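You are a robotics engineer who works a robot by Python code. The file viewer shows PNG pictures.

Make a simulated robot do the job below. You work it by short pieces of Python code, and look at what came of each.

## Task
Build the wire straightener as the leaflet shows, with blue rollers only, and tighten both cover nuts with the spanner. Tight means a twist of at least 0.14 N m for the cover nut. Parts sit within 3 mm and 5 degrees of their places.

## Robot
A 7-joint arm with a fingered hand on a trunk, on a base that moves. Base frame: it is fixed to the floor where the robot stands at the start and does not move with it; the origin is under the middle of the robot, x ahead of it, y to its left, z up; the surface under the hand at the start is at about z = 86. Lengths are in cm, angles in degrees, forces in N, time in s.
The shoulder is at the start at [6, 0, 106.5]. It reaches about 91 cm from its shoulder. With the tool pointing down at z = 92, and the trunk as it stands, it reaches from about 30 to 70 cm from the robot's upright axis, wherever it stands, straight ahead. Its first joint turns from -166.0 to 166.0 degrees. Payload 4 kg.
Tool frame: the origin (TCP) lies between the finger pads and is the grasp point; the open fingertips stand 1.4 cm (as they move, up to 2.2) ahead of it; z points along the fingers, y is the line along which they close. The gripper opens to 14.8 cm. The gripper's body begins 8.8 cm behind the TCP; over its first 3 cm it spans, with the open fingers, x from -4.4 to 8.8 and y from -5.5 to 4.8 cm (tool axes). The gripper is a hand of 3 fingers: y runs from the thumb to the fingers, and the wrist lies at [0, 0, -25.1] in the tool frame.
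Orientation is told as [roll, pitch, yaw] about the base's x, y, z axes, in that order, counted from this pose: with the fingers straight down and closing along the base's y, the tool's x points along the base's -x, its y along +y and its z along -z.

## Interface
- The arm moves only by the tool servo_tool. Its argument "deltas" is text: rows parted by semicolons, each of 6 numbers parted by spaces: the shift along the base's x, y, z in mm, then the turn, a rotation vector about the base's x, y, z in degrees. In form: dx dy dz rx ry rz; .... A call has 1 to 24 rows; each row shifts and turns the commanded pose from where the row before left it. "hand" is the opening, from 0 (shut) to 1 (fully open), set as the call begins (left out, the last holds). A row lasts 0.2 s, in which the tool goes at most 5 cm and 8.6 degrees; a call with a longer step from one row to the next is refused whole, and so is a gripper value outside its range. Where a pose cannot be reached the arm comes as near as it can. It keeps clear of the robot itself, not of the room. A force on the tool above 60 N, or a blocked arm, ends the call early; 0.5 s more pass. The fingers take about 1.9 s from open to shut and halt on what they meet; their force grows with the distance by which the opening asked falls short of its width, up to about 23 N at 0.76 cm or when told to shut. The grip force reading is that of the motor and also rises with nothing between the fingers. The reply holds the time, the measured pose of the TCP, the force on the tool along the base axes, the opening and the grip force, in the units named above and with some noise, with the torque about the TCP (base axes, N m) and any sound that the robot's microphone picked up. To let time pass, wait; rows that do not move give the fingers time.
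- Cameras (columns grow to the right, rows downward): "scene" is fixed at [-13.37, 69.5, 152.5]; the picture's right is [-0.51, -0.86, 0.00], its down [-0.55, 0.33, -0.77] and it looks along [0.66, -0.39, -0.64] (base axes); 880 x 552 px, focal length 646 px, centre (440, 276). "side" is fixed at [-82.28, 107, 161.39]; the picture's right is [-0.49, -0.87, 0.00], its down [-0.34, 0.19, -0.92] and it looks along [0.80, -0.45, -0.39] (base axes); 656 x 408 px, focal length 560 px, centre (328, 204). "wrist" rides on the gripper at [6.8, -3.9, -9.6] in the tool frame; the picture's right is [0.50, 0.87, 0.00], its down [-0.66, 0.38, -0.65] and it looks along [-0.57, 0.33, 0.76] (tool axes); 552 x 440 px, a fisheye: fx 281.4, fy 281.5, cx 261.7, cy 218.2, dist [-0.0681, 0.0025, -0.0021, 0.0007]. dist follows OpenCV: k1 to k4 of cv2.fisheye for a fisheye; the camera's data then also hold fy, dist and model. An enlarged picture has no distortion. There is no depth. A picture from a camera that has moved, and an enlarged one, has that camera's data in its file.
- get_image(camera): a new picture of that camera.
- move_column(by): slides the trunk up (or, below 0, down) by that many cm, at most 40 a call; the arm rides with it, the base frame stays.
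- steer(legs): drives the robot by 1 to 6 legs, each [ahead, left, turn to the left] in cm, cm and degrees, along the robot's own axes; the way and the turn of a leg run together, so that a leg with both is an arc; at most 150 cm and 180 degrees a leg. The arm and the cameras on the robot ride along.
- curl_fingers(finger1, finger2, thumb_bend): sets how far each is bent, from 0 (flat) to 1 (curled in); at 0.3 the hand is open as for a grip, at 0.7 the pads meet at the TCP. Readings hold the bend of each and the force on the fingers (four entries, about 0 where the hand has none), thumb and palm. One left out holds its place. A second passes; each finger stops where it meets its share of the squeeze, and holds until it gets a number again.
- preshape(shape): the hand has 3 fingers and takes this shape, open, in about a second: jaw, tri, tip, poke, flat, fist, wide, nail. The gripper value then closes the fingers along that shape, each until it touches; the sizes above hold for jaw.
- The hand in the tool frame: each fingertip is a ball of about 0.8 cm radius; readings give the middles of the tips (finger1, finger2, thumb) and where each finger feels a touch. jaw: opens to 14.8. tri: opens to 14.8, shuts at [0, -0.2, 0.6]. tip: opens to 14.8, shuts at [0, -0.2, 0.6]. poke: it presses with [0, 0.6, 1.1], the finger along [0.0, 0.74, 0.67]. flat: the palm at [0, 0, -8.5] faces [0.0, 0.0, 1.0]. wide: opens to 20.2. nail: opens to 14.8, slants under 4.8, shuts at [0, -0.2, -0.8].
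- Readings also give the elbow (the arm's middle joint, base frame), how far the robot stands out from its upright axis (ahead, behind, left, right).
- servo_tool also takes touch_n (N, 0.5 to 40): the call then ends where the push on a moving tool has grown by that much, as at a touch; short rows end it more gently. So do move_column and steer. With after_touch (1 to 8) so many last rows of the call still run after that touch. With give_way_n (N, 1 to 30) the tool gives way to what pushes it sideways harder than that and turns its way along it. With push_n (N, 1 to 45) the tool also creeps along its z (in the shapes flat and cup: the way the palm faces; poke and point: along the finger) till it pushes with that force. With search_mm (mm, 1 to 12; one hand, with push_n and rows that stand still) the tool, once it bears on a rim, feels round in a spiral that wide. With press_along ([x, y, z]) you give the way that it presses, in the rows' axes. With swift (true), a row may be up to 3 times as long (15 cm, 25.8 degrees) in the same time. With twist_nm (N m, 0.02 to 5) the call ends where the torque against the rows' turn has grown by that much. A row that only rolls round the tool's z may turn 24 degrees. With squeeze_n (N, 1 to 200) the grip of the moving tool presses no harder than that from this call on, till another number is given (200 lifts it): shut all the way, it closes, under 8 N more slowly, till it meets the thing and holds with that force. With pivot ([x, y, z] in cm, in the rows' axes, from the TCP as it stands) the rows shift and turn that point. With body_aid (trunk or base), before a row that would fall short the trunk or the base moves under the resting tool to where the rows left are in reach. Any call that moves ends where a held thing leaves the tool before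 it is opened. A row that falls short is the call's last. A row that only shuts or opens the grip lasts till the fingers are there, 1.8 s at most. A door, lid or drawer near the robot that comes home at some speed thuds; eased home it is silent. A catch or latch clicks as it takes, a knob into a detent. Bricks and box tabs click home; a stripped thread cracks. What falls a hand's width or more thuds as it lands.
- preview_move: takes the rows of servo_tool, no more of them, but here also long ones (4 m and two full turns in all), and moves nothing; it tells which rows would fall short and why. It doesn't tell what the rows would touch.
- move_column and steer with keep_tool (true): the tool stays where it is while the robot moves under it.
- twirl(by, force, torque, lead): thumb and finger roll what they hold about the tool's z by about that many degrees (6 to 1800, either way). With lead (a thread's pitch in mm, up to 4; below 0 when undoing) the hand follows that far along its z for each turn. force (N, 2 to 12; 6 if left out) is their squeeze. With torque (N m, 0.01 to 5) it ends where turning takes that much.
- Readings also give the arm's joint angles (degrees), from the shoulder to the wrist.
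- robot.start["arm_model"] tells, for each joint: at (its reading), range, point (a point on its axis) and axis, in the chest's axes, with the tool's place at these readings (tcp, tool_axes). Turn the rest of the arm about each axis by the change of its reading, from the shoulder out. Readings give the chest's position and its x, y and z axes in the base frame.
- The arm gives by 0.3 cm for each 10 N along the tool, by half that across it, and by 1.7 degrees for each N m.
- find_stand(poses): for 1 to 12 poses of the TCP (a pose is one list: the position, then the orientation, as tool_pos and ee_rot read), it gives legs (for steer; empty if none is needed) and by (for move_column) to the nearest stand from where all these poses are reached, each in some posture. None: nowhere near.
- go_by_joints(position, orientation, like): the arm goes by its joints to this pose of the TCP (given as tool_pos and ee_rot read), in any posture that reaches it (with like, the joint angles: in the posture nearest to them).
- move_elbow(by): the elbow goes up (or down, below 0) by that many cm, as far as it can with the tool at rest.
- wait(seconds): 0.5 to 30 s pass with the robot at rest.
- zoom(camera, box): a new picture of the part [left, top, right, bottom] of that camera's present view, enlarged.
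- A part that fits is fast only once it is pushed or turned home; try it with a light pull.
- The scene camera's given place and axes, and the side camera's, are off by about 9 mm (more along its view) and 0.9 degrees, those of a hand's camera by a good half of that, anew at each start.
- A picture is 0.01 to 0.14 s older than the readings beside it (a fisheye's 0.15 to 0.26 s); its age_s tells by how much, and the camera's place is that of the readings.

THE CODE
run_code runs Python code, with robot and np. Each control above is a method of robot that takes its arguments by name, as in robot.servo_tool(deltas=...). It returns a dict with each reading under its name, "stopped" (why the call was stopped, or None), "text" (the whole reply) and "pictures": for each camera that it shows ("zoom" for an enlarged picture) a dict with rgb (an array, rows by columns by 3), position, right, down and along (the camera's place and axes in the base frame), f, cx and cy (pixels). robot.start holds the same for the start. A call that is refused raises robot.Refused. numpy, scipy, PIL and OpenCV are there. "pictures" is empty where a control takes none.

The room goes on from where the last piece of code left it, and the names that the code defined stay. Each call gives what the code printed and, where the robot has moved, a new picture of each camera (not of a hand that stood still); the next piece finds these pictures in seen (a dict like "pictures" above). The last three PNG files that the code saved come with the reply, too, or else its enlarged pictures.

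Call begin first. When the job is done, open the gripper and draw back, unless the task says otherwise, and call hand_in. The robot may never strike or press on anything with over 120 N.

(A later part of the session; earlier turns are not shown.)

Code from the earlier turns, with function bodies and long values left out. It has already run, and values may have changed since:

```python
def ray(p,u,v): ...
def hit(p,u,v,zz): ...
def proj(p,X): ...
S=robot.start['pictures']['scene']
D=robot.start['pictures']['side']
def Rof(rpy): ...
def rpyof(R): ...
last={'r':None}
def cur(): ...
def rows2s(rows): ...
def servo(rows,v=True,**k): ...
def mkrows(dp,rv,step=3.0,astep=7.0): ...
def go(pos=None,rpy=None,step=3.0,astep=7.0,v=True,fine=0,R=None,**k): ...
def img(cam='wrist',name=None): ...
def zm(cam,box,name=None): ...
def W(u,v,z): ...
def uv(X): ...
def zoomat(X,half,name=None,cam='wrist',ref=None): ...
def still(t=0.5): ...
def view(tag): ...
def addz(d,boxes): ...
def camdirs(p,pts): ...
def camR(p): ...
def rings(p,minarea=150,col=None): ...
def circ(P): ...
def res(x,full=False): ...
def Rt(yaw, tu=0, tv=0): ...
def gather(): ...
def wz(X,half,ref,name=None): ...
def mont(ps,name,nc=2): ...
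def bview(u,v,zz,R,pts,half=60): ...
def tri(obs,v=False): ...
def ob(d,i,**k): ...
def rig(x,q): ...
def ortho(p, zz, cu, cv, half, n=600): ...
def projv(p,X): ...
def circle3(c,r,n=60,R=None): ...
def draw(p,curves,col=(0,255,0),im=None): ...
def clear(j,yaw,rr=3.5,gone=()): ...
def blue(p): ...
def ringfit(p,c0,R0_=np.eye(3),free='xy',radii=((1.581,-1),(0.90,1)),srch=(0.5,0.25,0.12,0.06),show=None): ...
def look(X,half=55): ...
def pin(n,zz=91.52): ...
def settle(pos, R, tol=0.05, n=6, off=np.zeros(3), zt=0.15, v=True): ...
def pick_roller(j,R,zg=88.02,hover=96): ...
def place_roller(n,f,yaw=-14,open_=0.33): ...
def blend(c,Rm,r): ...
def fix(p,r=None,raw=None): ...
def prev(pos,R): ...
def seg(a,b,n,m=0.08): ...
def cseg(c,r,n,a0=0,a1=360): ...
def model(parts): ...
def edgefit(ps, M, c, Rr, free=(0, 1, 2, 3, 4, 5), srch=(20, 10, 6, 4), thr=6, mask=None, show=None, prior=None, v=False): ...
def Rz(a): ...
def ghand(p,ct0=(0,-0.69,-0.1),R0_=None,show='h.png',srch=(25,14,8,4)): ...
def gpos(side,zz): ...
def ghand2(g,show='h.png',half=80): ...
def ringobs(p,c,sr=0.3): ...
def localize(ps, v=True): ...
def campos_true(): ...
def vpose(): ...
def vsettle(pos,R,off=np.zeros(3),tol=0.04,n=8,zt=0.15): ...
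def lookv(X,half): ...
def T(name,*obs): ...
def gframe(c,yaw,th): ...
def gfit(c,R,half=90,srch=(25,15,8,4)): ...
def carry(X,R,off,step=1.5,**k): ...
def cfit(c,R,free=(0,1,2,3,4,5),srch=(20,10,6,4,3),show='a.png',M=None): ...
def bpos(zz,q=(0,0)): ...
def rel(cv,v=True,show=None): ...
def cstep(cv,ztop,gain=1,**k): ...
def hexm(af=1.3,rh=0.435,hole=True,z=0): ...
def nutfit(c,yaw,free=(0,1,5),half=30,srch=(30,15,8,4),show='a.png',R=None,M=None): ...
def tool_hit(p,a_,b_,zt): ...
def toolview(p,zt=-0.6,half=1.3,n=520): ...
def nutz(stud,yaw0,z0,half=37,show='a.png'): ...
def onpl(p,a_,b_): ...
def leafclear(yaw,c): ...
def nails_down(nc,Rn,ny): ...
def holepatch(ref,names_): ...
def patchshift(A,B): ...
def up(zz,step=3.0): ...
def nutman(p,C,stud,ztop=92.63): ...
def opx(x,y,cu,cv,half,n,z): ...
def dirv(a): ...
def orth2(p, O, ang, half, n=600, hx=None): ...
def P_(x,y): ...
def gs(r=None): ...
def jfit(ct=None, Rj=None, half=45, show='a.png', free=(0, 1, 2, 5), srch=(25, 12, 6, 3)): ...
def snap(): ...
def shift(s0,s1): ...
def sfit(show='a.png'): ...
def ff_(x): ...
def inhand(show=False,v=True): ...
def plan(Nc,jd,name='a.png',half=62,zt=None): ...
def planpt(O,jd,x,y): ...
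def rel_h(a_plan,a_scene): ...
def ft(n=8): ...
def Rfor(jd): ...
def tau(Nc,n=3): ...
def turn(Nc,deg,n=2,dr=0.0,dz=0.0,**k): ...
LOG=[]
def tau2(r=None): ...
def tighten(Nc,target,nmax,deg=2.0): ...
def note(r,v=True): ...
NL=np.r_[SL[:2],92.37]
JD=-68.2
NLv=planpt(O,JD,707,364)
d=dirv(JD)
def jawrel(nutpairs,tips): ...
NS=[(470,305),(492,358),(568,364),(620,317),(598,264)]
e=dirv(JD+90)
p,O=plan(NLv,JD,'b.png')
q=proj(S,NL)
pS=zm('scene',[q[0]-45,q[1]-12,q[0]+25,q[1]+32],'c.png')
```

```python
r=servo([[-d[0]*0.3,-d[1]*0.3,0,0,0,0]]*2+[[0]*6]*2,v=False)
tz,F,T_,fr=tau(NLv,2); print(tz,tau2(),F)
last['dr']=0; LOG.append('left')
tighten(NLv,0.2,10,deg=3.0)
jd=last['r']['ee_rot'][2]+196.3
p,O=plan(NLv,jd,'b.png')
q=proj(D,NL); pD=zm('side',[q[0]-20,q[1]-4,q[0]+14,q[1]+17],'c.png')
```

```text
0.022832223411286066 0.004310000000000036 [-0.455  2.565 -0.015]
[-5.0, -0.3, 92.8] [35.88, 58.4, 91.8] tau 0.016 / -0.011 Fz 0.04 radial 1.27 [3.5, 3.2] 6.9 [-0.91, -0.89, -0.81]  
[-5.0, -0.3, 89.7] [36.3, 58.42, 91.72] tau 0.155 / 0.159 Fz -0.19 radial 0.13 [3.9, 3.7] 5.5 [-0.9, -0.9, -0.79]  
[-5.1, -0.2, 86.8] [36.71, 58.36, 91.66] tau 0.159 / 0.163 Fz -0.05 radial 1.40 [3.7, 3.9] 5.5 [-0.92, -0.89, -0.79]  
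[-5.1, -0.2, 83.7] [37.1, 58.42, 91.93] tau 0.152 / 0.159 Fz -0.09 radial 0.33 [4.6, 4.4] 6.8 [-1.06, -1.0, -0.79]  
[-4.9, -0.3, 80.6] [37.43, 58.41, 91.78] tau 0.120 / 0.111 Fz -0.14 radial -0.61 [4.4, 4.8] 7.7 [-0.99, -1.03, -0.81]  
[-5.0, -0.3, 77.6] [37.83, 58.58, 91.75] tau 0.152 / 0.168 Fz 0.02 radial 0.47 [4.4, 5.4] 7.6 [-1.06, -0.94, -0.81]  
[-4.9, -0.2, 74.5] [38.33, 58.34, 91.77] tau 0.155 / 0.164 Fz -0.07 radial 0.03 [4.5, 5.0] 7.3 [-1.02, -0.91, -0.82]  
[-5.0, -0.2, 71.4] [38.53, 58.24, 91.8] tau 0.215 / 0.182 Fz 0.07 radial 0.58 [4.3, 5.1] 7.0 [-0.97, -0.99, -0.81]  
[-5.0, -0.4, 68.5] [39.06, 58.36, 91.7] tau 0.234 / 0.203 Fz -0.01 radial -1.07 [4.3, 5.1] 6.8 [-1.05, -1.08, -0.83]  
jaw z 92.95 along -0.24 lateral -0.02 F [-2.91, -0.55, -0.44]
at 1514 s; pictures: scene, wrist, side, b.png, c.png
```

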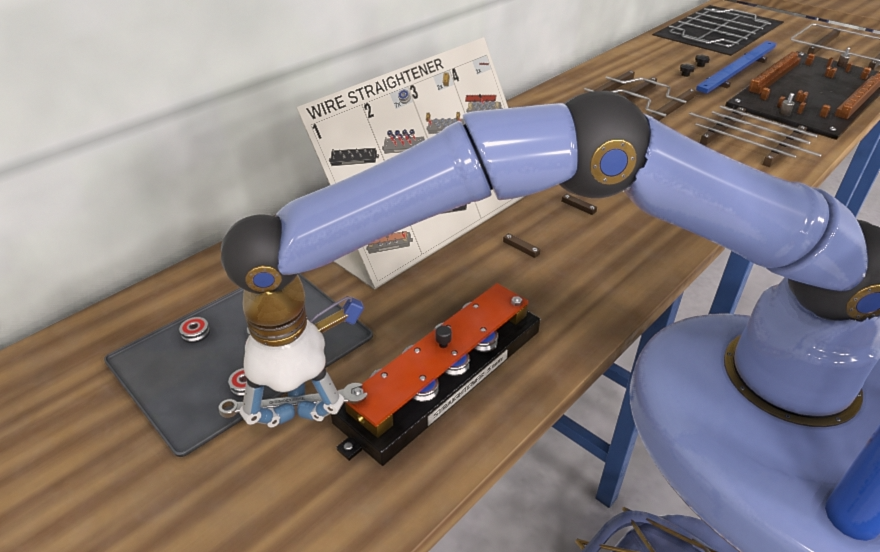

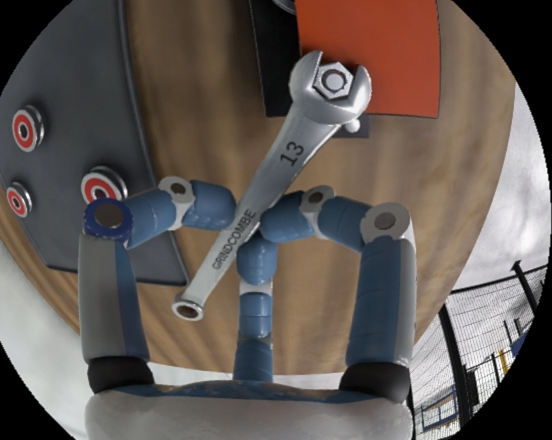

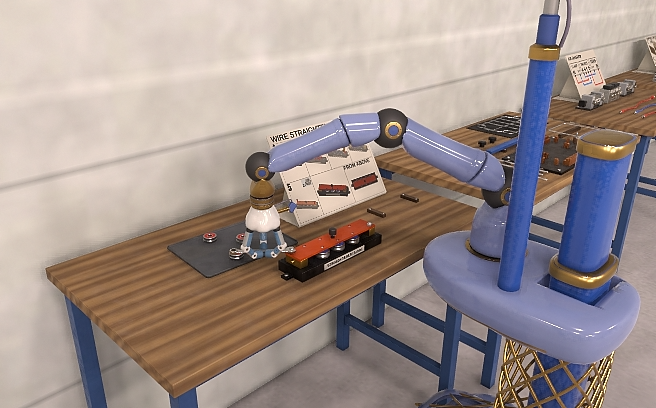

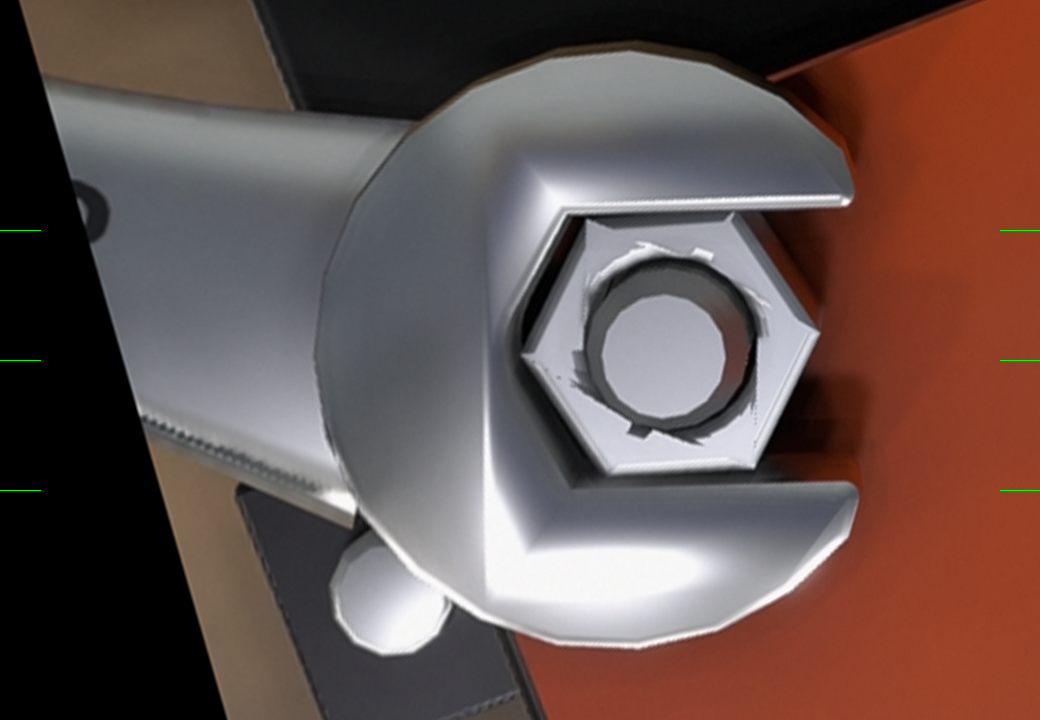

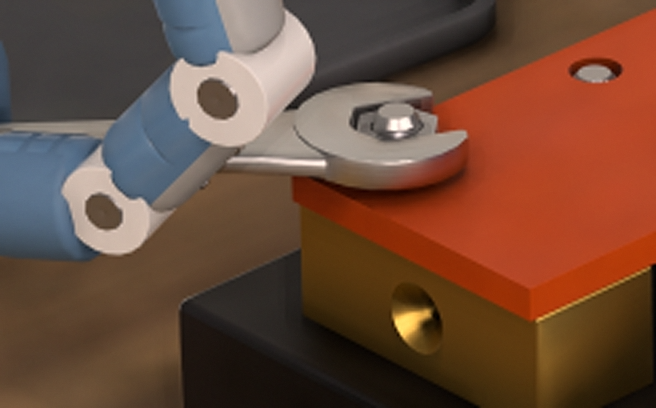

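```python
for k in range(15):
    r=turn(NLv,-3.0,touch_n=4.5)
    tz,F,T_,fr=tau(NLv,2); r2=last['r']; t2=tau2()
    print(r2['ee_rot'],r2['tool_pos'],'tau %.3f / %.3f'%(tz,t2),'Fz %.2f'%F[2],'radial %.2f'%fr,r2['finger forces'][:2],r2['finger forces'][4],[None if t is None else t[2] for t in (r2.get('touch') or [])],r['stopped'] or '')
    if r['stopped'] or min(r2['finger forces'][:2])<0.8: break
    if k>=10 and abs(tz+t2)/2<0.04: break
jd=last['r']['ee_rot'][2]+196.3; print(jd)
p,O=plan(NLv,jd,'b.png')
q=proj(D,NL); pD=zm('side',[q[0]-20,q[1]-4,q[0]+14,q[1]+17],'c.png')
```

```text
[-5.0, -0.3, 71.6] [38.53, 58.19, 91.75] tau -0.024 / -0.018 Fz 0.03 radial 0.05 [3.2, 3.6] 7.1 [-0.89, -0.96, -0.81] 
[-4.8, -0.2, 74.5] [38.42, 58.28, 91.81] tau -0.003 / -0.003 Fz -0.23 radial 0.40 [3.4, 3.3] 6.7 [-0.89, -0.96, -0.84] 
[-5.0, -0.2, 77.4] [38.06, 58.38, 91.74] tau -0.168 / -0.134 Fz -0.08 radial 0.37 [2.8, 2.9] 7.5 [-0.88, -1.02, -0.82] 
[-4.9, -0.1, 80.5] [37.46, 58.47, 91.73] tau -0.170 / -0.148 Fz 0.12 radial -0.40 [2.8, 3.0] 7.8 [-0.97, -0.96, -0.85] 
[-4.8, -0.1, 83.4] [37.18, 58.43, 91.61] tau -0.136 / -0.135 Fz -0.06 radial -0.87 [2.9, 2.9] 7.6 [-1.03, -1.01, -0.85] 
[-4.9, -0.1, 86.5] [36.66, 58.5, 91.86] tau -0.001 / -0.020 Fz 0.03 radial -0.11 [3.0, 3.4] 6.7 [-0.85, -0.98, -0.8] 
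[-4.9, -0.1, 89.4] [36.35, 58.47, 91.69] tau -0.107 / -0.134 Fz -0.09 radial 0.65 [2.8, 2.9] 7.5 [-0.95, -1.02, -0.83] 
[-4.7, 0.0, 92.2] [36.04, 58.38, 91.83] tau -0.104 / -0.097 Fz 0.11 radial 1.70 [2.9, 3.0] 7.2 [-1.01, -1.05, -0.8] 
[-5.0, -0.3, 95.3] [35.71, 58.31, 91.63] tau -0.158 / -0.128 Fz -0.03 radial -0.14 [2.9, 2.8] 7.4 [-1.05, -1.0, -0.8] 
[-4.9, -0.3, 98.5] [35.16, 58.17, 91.64] tau -0.023 / -0.029 Fz -0.06 radial -0.53 [3.1, 3.4] 6.9 [-1.0, -1.04, -0.8] 
[-4.9, -0.3, 101.2] [34.83, 58.08, 91.83] tau -0.020 / -0.034 Fz -0.40 radial 0.55 [2.9, 3.4] 6.8 [-0.92, -1.01, -0.8] 
297.5
jaw z 93.04 along -0.08 lateral -0.05 F [0.22, 0.41, -0.75]
at 1535 s; pictures: scene, wrist, side, b.png, c.png
```

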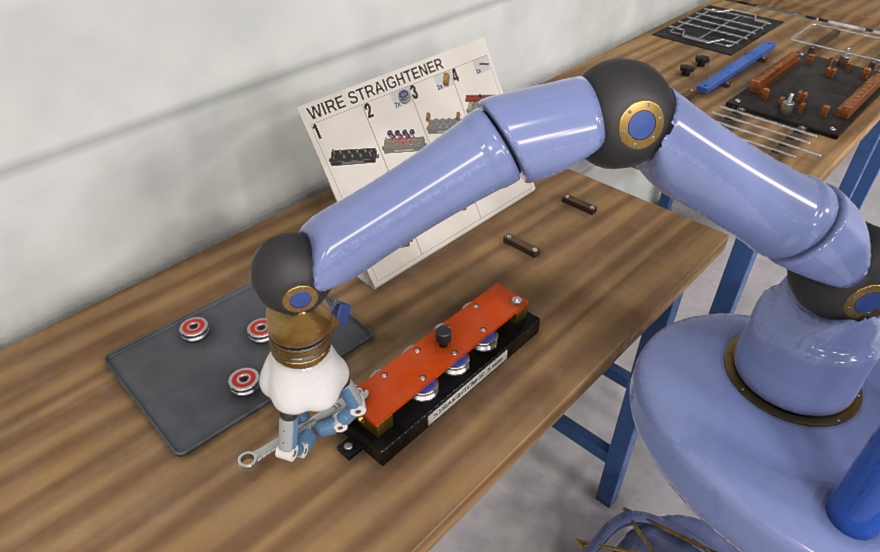

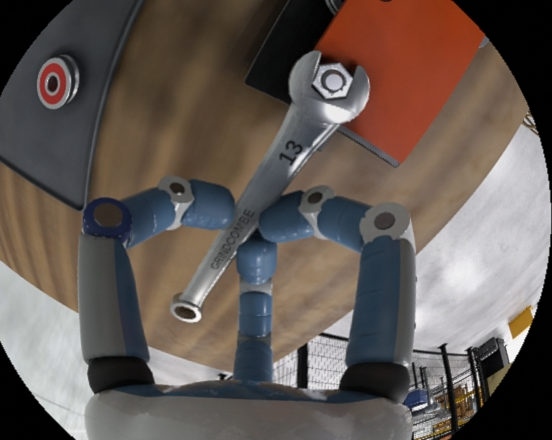

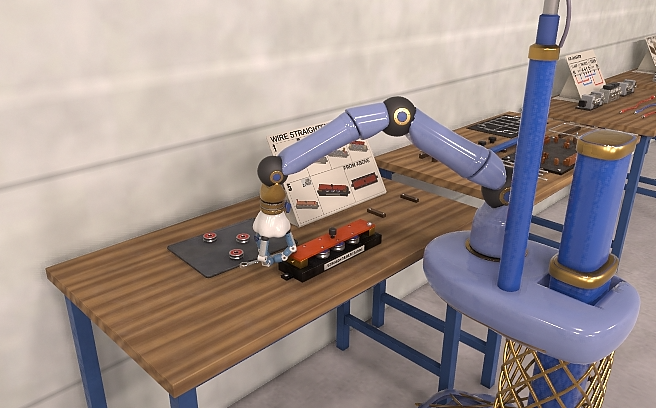

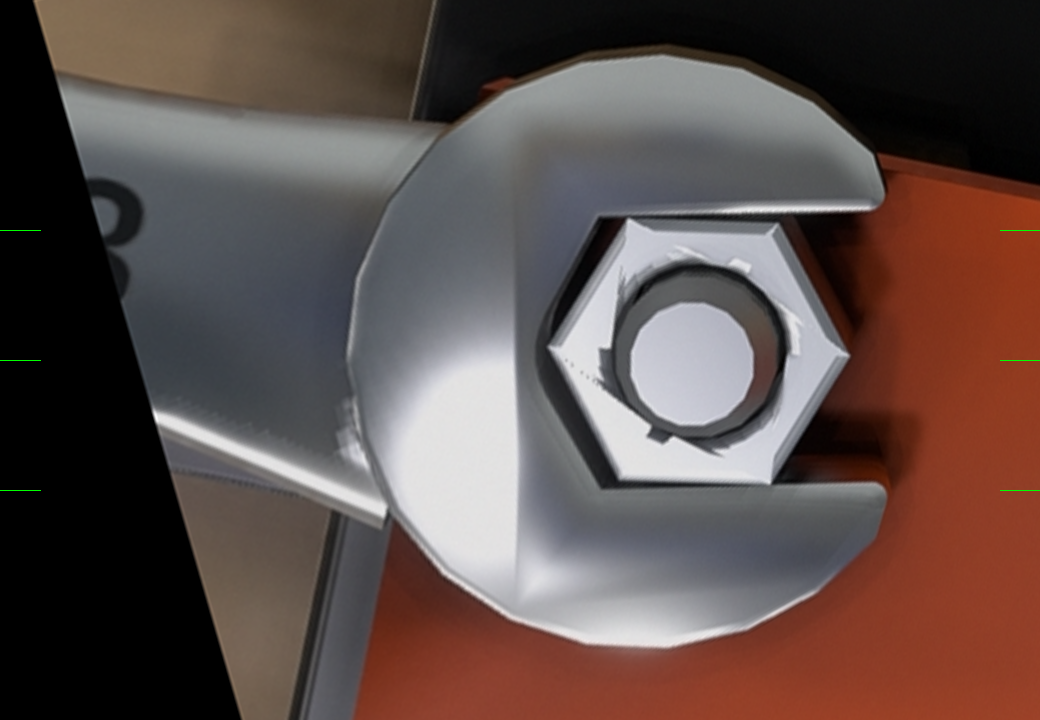

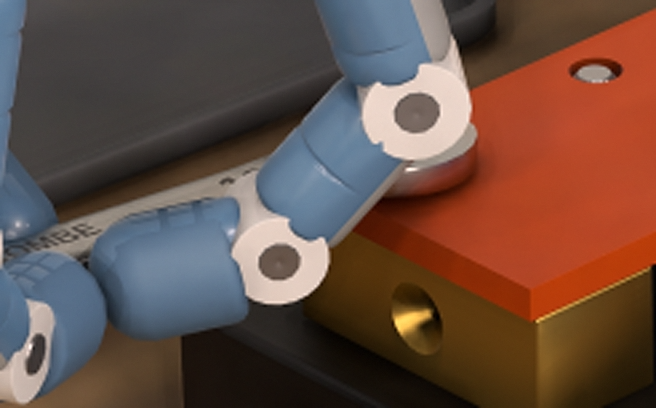

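```python
for k in range(6):
    r=turn(NLv,-2.7,n=3,touch_n=4.5)
    tz,F,T_,fr=tau(NLv,2); r2=last['r']; t2=tau2()
    print(r2['ee_rot'],r2['tool_pos'],'tau %.3f / %.3f'%(tz,t2),'Fz %.2f'%F[2],'radial %.2f'%fr,r2['finger forces'][:2],r2['finger forces'][4],[None if t is None else t[2] for t in (r2.get('touch') or [])],r['stopped'] or '',r2['joint angles'][6])
    if r['stopped'] or min(r2['finger forces'][:2])<0.8: break
jd=last['r']['ee_rot'][2]+196.3; print(jd)
p,O=plan(NLv,jd,'b.png')
```

```text
[-4.8, -0.3, 104.3] [34.41, 58.05, 91.73] tau -0.112 / -0.114 Fz -0.06 radial -1.16 [2.9, 2.8] 7.2 [-1.04, -0.97, -0.78]  -113.9
[-4.8, -0.2, 107.1] [34.18, 57.97, 91.79] tau -0.088 / -0.047 Fz -0.04 radial -1.10 [3.2, 3.1] 6.9 [-1.01, -0.97, -0.73]  -116.0
[-4.8, -0.3, 109.6] [33.81, 57.62, 91.59] tau -0.069 / -0.072 Fz -0.02 radial -0.55 [2.9, 3.3] 7.2 [-0.87, -0.95, -0.81]  -118.0
[-4.7, -0.3, 112.3] [33.49, 57.63, 91.77] tau -0.091 / -0.100 Fz -0.40 radial -1.36 [2.7, 3.3] 7.4 [-0.9, -0.98, -0.78]  -120.1
[-4.6, -0.3, 115.1] [33.22, 57.45, 91.74] tau -0.090 / -0.080 Fz -0.21 radial -1.48 [2.9, 3.2] 7.2 [-1.05, -1.06, -0.76]  -122.3
[-5.0, 0.1, 117.8] [33.01, 57.12, 91.7] tau -0.058 / -0.060 Fz 0.05 radial 1.42 [3.1, 3.2] 7.1 [-1.0, -1.0, -0.76]  -124.1
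314.1
jaw z 92.98 along -0.03 lateral -0.03 F [0.18, 1.94, -0.58]
at 1548 s; pictures: scene, wrist, side, b.png
```

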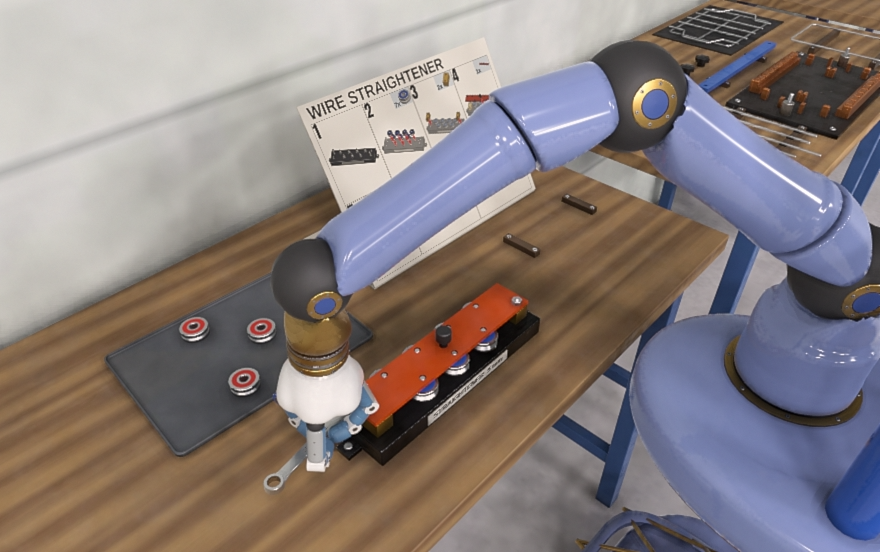

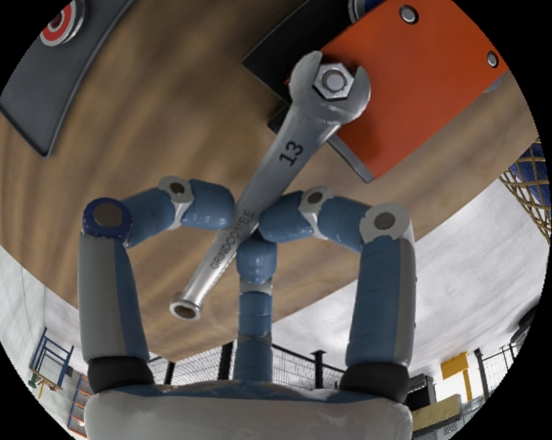

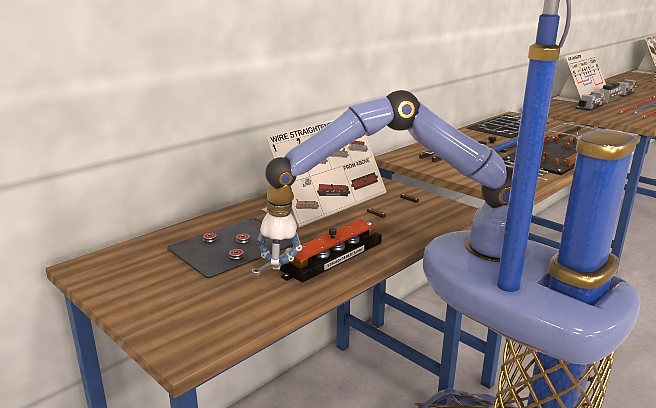

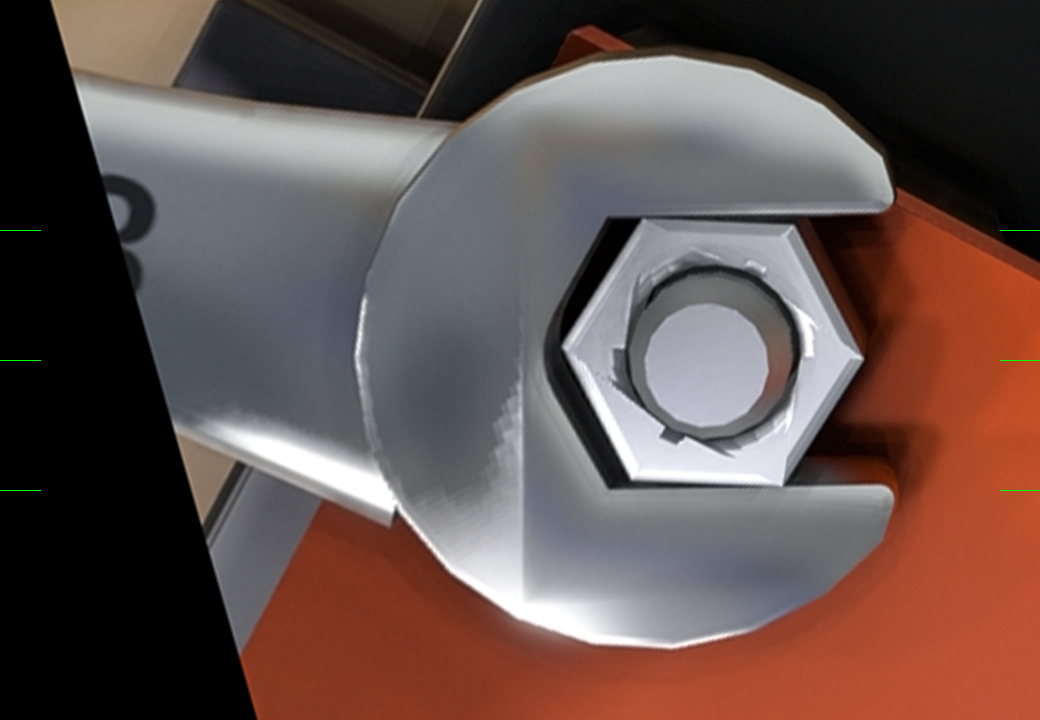

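```python
last['dr']=0
tighten(NLv,0.245,11,deg=4.0)
jd=last['r']['ee_rot'][2]+196.3; print(jd)
p,O=plan(NLv,jd,'b.png')
q=proj(D,NL); pD=zm('side',[q[0]-20,q[1]-4,q[0]+14,q[1]+17],'c.png')
```

```text
[-5.0, 0.0, 113.6] [33.24, 57.52, 91.78] tau 0.017 / 0.002 Fz -0.05 radial 1.57 [3.1, 3.5] 6.6 [-1.02, -1.03, -0.71]  
[-4.9, 0.0, 110.0] [33.72, 57.61, 91.83] tau 0.049 / 0.022 Fz -0.06 radial 0.99 [3.3, 3.5] 6.5 [-0.99, -0.96, -0.76]  
[-4.9, 0.1, 105.8] [34.23, 57.85, 91.72] tau 0.070 / 0.039 Fz -0.24 radial 0.45 [3.2, 3.6] 6.3 [-1.0, -0.98, -0.84]  
[-4.6, -0.2, 101.9] [34.73, 58.17, 91.8] tau 0.046 / 0.053 Fz -0.20 radial -0.01 [2.9, 4.6] 7.0 [-0.91, -0.93, -0.8]  
[-4.6, -0.1, 97.6] [35.33, 58.26, 91.8] tau 0.045 / 0.031 Fz 0.10 radial 1.04 [2.4, 4.3] 6.5 [-0.9, -0.99, -0.76]  
[-4.7, -0.1, 93.9] [35.65, 58.33, 91.89] tau 0.093 / 0.050 Fz -0.05 radial -0.79 [2.7, 3.8] 6.0 [-1.03, -0.97, -0.82]  
[-4.6, -0.1, 89.8] [36.15, 58.28, 91.67] tau 0.083 / 0.090 Fz -0.07 radial 0.08 [3.1, 4.2] 6.2 [-1.01, -1.0, -0.86]  
[-4.7, 0.0, 86.0] [36.69, 58.51, 91.83] tau 0.180 / 0.122 Fz -0.52 radial -0.89 [3.0, 4.4] 5.9 [-1.04, -1.04, -0.78]  
[-4.8, -0.2, 81.8] [37.28, 58.39, 91.79] tau 0.147 / 0.138 Fz 0.06 radial 0.35 [3.1, 4.6] 6.0 [-1.01, -0.97, -0.86]  
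[-4.8, 0.0, 77.7] [37.71, 58.33, 91.8] tau 0.118 / 0.034 Fz -0.29 radial 0.71 [3.1, 3.8] 6.5 [-0.99, -0.92, -0.85]  
[-5.0, 0.0, 73.7] [38.24, 58.42, 91.72] tau 0.197 / 0.196 Fz 0.14 radial 0.13 [2.9, 5.1] 5.6 [-1.02, -1.03, -0.86]  
270.0
jaw z 92.96 along -0.20 lateral -0.17 F [-2.08, 0.84, -0.83]
at 1570 s; pictures: scene, wrist, side, b.png, c.png
```

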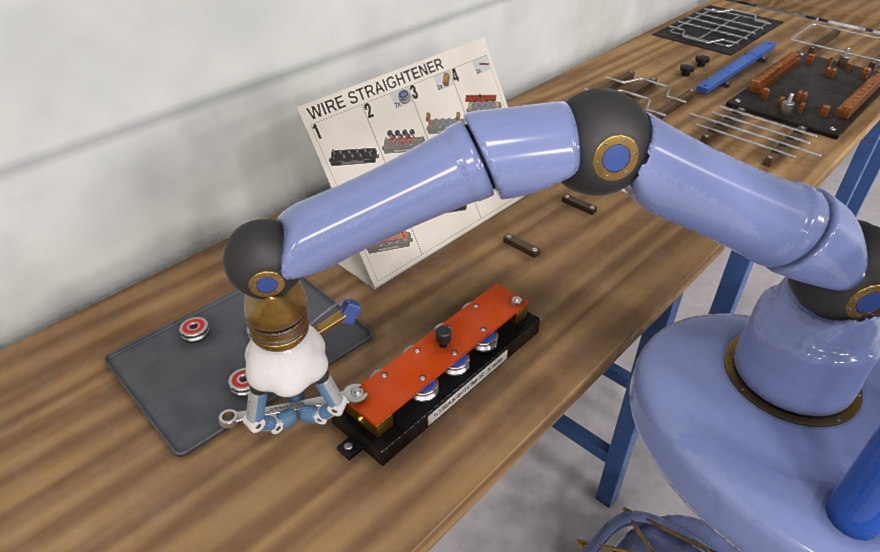

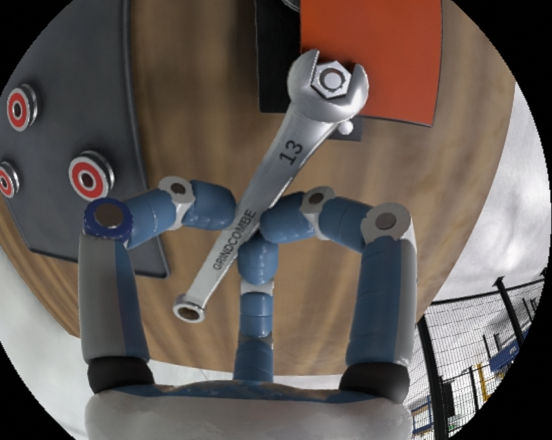

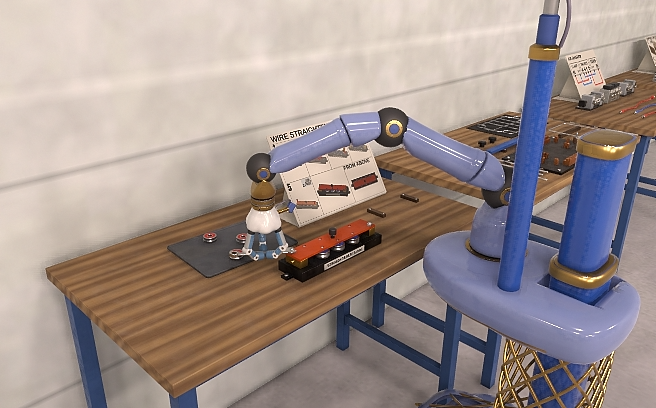

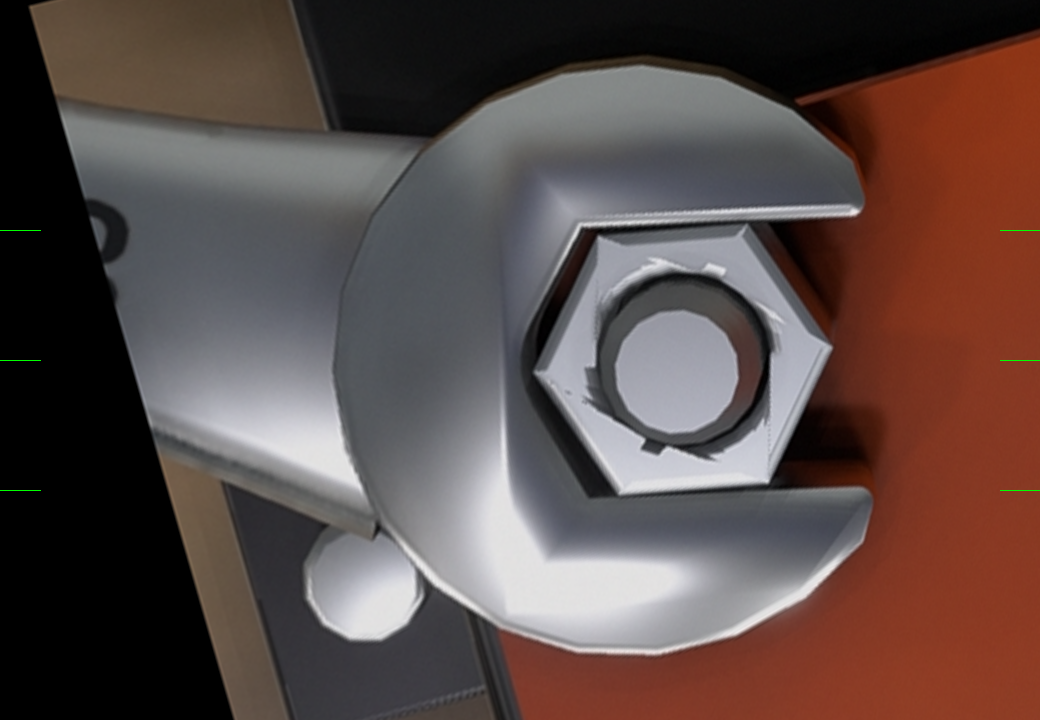

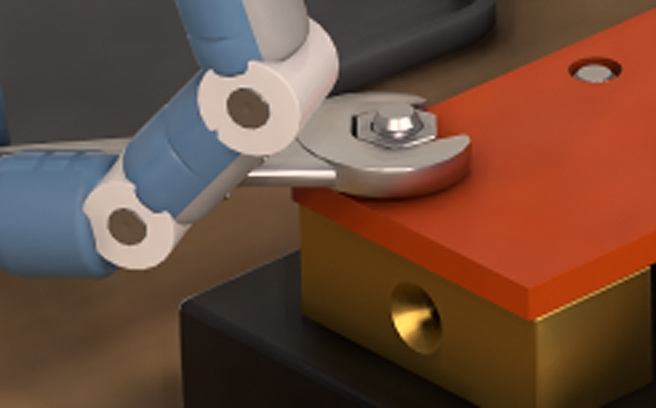

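```python
tighten(NLv,0.25,12,deg=2.5)
tz,F,T_,fr=tau(NLv,8); print('held twist',tz,tau2(),F,T_)
jd=last['r']['ee_rot'][2]+196.3; print(jd)
p,O=plan(NLv,jd,'b.png')
q=proj(D,NL); pD=zm('side',[q[0]-20,q[1]-4,q[0]+14,q[1]+17],'c.png')
```

```text
[-5.0, 0.0, 71.0] [38.57, 58.24, 91.69] tau 0.200 / 0.189 Fz -0.08 radial -1.05 [3.1, 5.1] 5.9 [-0.95, -1.03, -0.75]  
[-5.1, 0.0, 69.0] [38.96, 58.27, 91.75] tau 0.108 / 0.088 Fz 0.08 radial 0.32 [3.0, 4.5] 6.5 [-0.97, -0.93, -0.83]  
[-4.7, -0.1, 66.4] [39.05, 58.04, 91.74] tau 0.207 / 0.222 Fz 0.21 radial 1.57 [3.2, 6.3] 6.9 [-0.97, -1.02, -0.74]  
[-4.9, 0.1, 63.8] [39.56, 57.98, 91.62] tau 0.238 / 0.210 Fz 0.04 radial -1.04 [3.0, 5.6] 6.1 [-1.02, -1.01, -0.79]  
[-4.8, 0.0, 61.4] [39.66, 57.89, 91.71] tau 0.251 / 0.238 Fz 0.47 radial 0.18 [3.2, 5.6] 5.9 [-0.99, -0.98, -0.75]  
[-4.9, 0.2, 58.9] [40.13, 57.86, 91.72] tau 0.235 / 0.242 Fz -0.07 radial 0.83 [3.1, 5.9] 6.1 [-1.02, -0.98, -0.89]  
[-5.0, 0.0, 56.3] [40.38, 57.62, 91.87] tau 0.206 / 0.180 Fz 0.01 radial -0.58 [2.9, 5.4] 6.2 [-0.95, -0.98, -0.82]  
[-5.1, -0.2, 53.6] [40.68, 57.57, 91.73] tau 0.238 / 0.211 Fz 0.19 radial -0.49 [3.0, 5.7] 6.2 [-1.07, -0.97, -0.84]  
[-5.0, -0.1, 51.3] [41.13, 57.35, 91.81] tau 0.158 / 0.107 Fz -0.07 radial -1.40 [3.0, 4.8] 6.6 [-1.0, -0.95, -0.85]  
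[-5.1, -0.3, 48.8] [41.19, 57.2, 91.68] tau 0.205 / 0.219 Fz -0.22 radial -1.58 [3.0, 5.7] 6.1 [-1.02, -0.97, -0.78]  
[-4.6, -0.3, 46.2] [41.52, 57.15, 91.68] tau 0.291 / 0.279 Fz -0.29 radial -1.79 [3.1, 5.9] 5.6 [-1.07, -1.04, -0.74]  
held twist 0.2917495011152065 0.25729 [-3.815  0.615 -0.036] [ 0.004 -0.035  0.03 ]
242.5
jaw z 92.91 along -0.30 lateral -0.25 F [-3.56, 0.71, -0.82]
at 1596 s; pictures: scene, wrist, side, b.png, c.png
```

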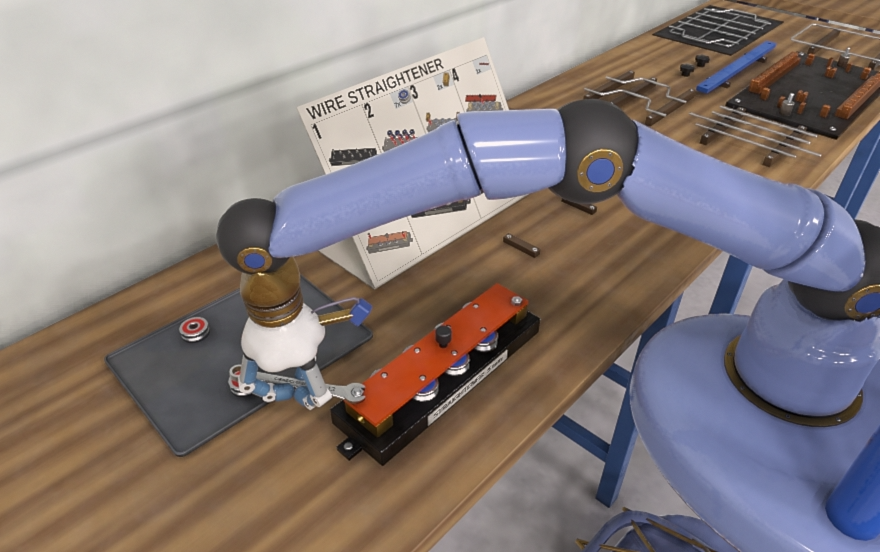

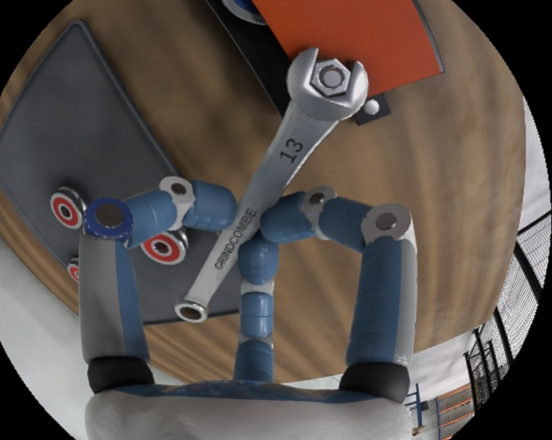

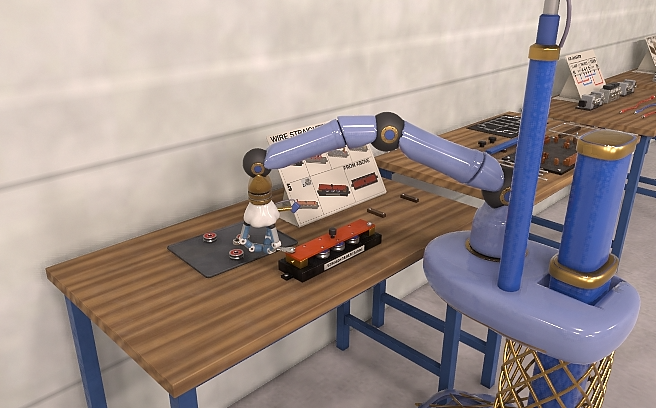

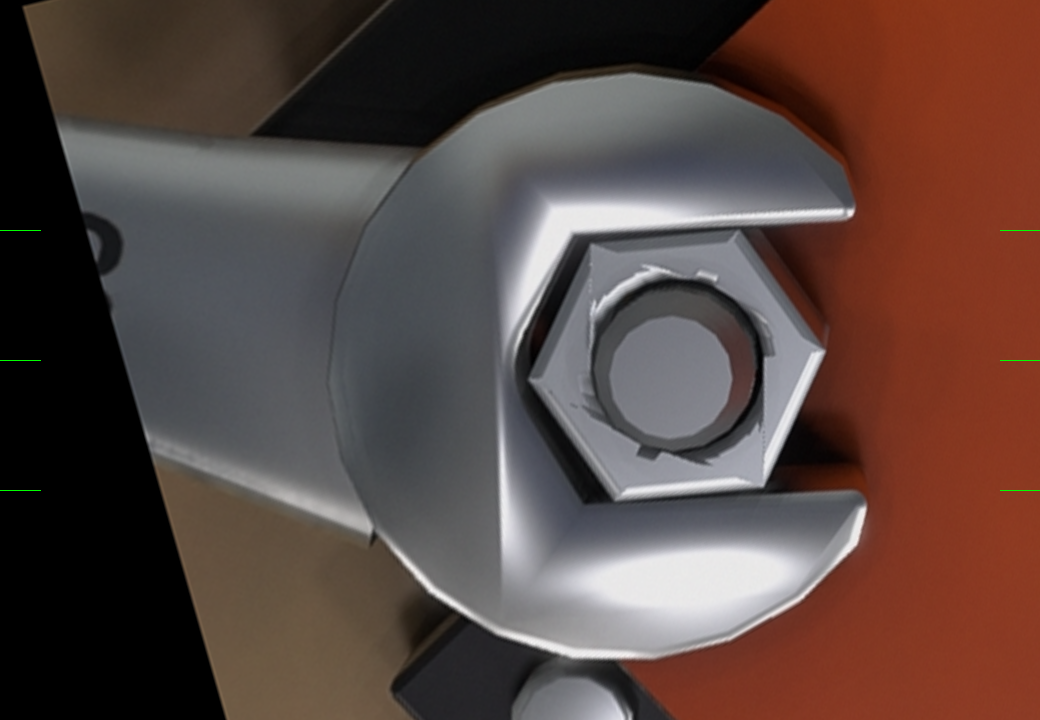

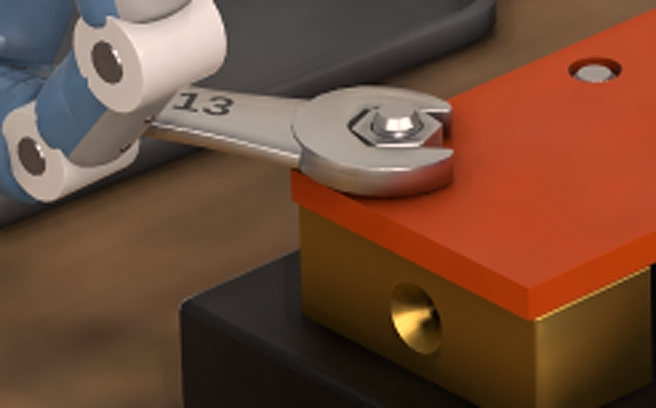

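```python
r=turn(NLv,-3.8,n=3); tz,F,T_,fr=tau(NLv,2); print(tz,tau2(),F); gs()
jd=248.0
p,O=plan(NLv,jd,'a.png')
d=-dirv(jd)
r=servo([[d[0]*0.8,d[1]*0.8,0.05,0,0,0]]*12+[[0]*6],touch_n=3.5); gs()
if not r['stopped']:
    r=servo([[d[0]*1.1,d[1]*1.1,0.15,0,0,0]]*11+[[0]*6],touch_n=3.5); gs()
p,O=plan(NLv,jd,'b.png')
```

```text
0.027385150324952708 0.0027800000000000047 [0.815 0.81  0.1  ]
  ff [1.9, 5.3, 0.0, 0.1, 7.6, 0.1] touch [[0.87, 0.23, -0.91], [-0.91, 0.31, -1.03], [-0.04, -1.22, -0.83]] tips [[0.89, 0.81, -1.19], [-0.93, 0.79, -0.97], [0.03, -1.71, -0.73]] gap 1.4
jaw z 92.97 along -0.13 lateral -0.04 F [0.98, 0.41, -0.97]
t 1600.9 pos [41.55, 58.14, 91.86] rot [-4.8, -0.4, 50.0] F [-0.3, 0.2, -0.5] T [0.02, 0.0, -0.01] gap 1.4 gf 6.0 
  ff [3.0, 4.1, 0.1, 0.0, 7.2, 0.0] touch [[0.83, 0.2, -1.0], [-0.91, 0.22, -0.99], [0.02, -1.18, -0.83]] tips [[0.89, 0.81, -1.19], [-0.8, 0.8, -1.15], [0.03, -1.71, -0.73]] gap 1.4
t 1603.5 pos [41.96, 59.26, 92.1] rot [-4.8, -0.4, 50.0] F [0.4, 0.0, -0.7] T [-0.02, -0.03, -0.06] gap 1.4 gf 5.7 
  ff [3.2, 3.5, 0.0, 0.1, 6.8, 0.1] touch [[0.94, 0.04, -0.84], [-0.89, 0.15, -1.05], [0.01, -1.19, -0.79]] tips [[0.89, 0.81, -1.19], [-0.8, 0.8, -1.15], [0.03, -1.71, -0.73]] gap 1.4
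jaw z 93.30 along -2.31 lateral -0.09 F [0.08, 0.54, -0.93]
at 1604 s; pictures: scene, wrist, side, a.png, b.png
```

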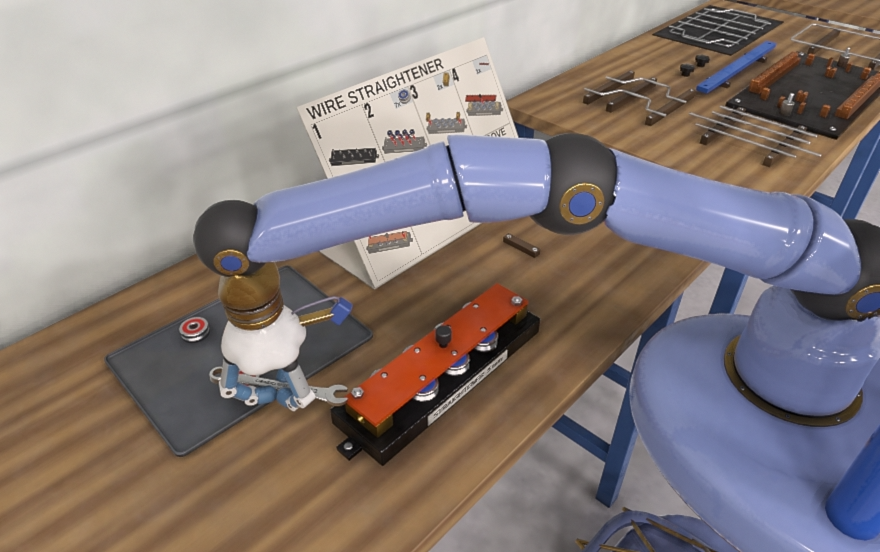

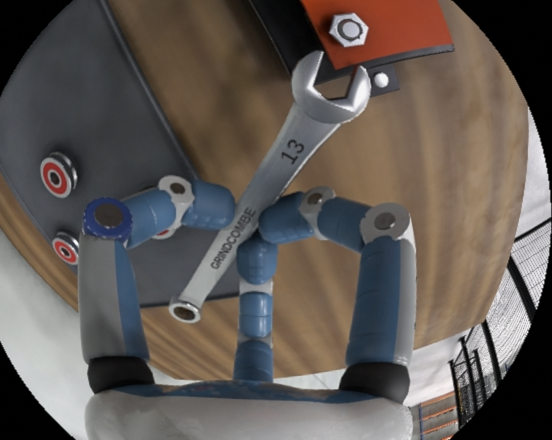

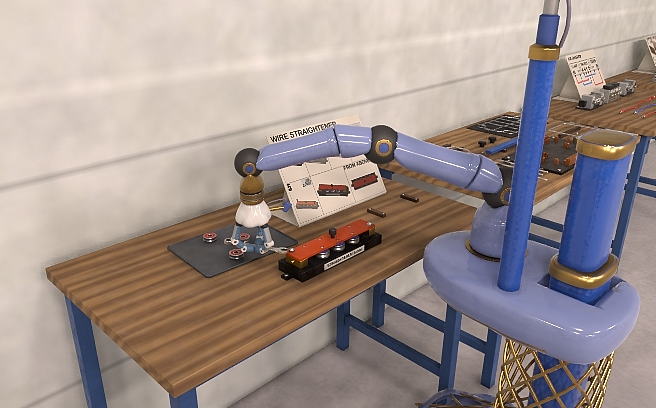

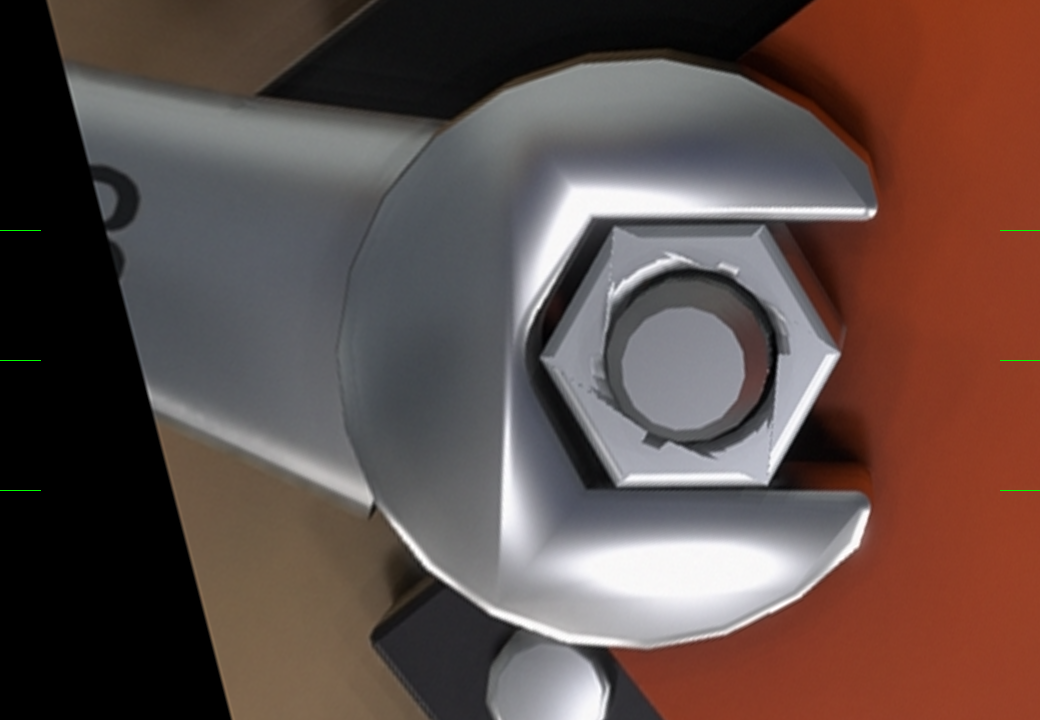

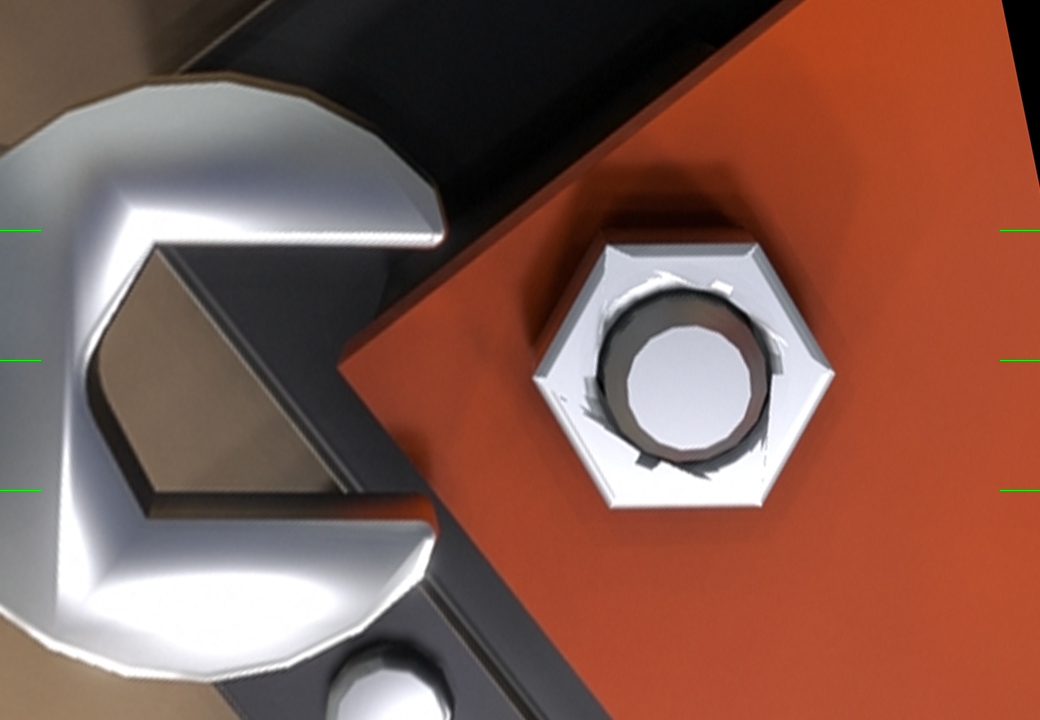

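```python
p0,Rc=cur()
r=go(p0+[-1.0,-0.5,2.0],step=0.6,v=False)
r=go(np.r_[p0[:2]+[-2,-3],96.8],step=1.0); gs()
gj,gr=inhand()
r=go(W(47,26,97),R=Rfor(10+196),step=1.5,astep=3); gs()
r=go(W(46,3,97),R=Rfor(-45+196),step=1.5,astep=3); gs()
r=go(W(46,-14,95),R=Rfor(-95+196),step=1.5,astep=3); gs()
r=go(W(46,-17,90),R=Rfor(-140+196),step=0.8,astep=3); gs()
gj,gr=inhand(True)
```

```text
t 1606.4 pos [39.96, 56.52, 96.71] rot [-4.9, -0.2, 50.0] F [0.4, 0.1, -1.2] T [-0.01, 0.04, 0.02] gap 1.4 gf 6.3 
  ff [3.2, 3.5, 0.0, 0.0, 6.8, 0.0] touch [[0.9, 0.26, -0.9], [-0.92, 0.2, -0.93], [-0.01, -1.21, -0.72]] tips [[0.89, 0.81, -1.19], [-0.8, 0.8, -1.15], [0.03, -1.71, -0.73]] gap 1.4
t 1606.9 jaw [ 7.313 -0.853 -1.182] 32 px [336.9  85.8] | ring [-7.723 -0.496 -1.708] 14 px [185.2 311.5] roll 9.7
t 1610.1 pos [38.23, 37.55, 97.08] rot [-4.9, 0.0, 9.8] F [-0.5, -0.7, -0.5] T [0.0, 0.02, -0.01] gap 1.4 gf 5.8 
  ff [3.2, 3.5, 0.0, 0.0, 6.8, 0.1] touch [[0.87, 0.23, -0.84], [-0.88, 0.21, -0.95], [0.04, -1.31, -0.85]] tips [[0.89, 0.81, -1.19], [-0.8, 0.8, -1.15], [0.03, -1.71, -0.73]] gap 1.4
t 1614.3 pos [43.72, 15.1, 97.07] rot [-5.1, 0.2, -45.3] F [0.6, 1.0, -0.7] T [0.01, 0.03, -0.03] gap 1.4 gf 5.5 
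  ff [3.2, 3.3, 0.1, 0.0, 6.8, 0.1] touch [[0.9, 0.21, -0.91], [-0.87, 0.17, -1.05], [-0.03, -1.13, -0.8]] tips [[0.89, 0.81, -1.19], [-0.8, 0.8, -1.15], [0.03, -1.71, -0.73]] gap 1.4
t 1618.2 pos [47.95, -1.36, 94.97] rot [-5.2, -0.1, -95.3] F [0.0, 0.6, -0.9] T [-0.01, 0.04, -0.04] gap 1.37 gf 4.7 
  ff [2.7, 2.9, 0.0, 0.0, 5.8, 0.2] touch [[0.9, 0.21, -0.74], [-0.89, 0.17, -1.03], [0.03, -1.13, -0.8]] tips [[0.86, 0.87, -0.99], [-0.88, 0.78, -1.05], [0.03, -1.71, -0.73]] gap 1.37
t 1621.6 pos [48.97, -4.02, 90.01] rot [-4.9, -0.2, -140.2] F [-0.4, -0.5, -1.3] T [0.0, 0.03, -0.04] gap 1.36 gf 4.8 
  ff [3.6, 2.6, 0.1, 0.0, 4.8, 0.1] touch [[0.7, 0.2, -0.53], [-0.88, 0.32, -0.91], [-0.01, -1.1, -0.71]] tips [[0.86, 0.87, -0.99], [-0.88, 0.78, -1.05], [0.03, -1.71, -0.73]] gap 1.36
t 1622.1 jaw [ 7.314 -0.845 -1.183] 13 px [337.1  86. ] | ring [-5.438 -0.886 -2.739] 14 px [188.1 308.9] roll 15.8
at 1622 s; pictures: scene, wrist, side, a.png, b.png
```

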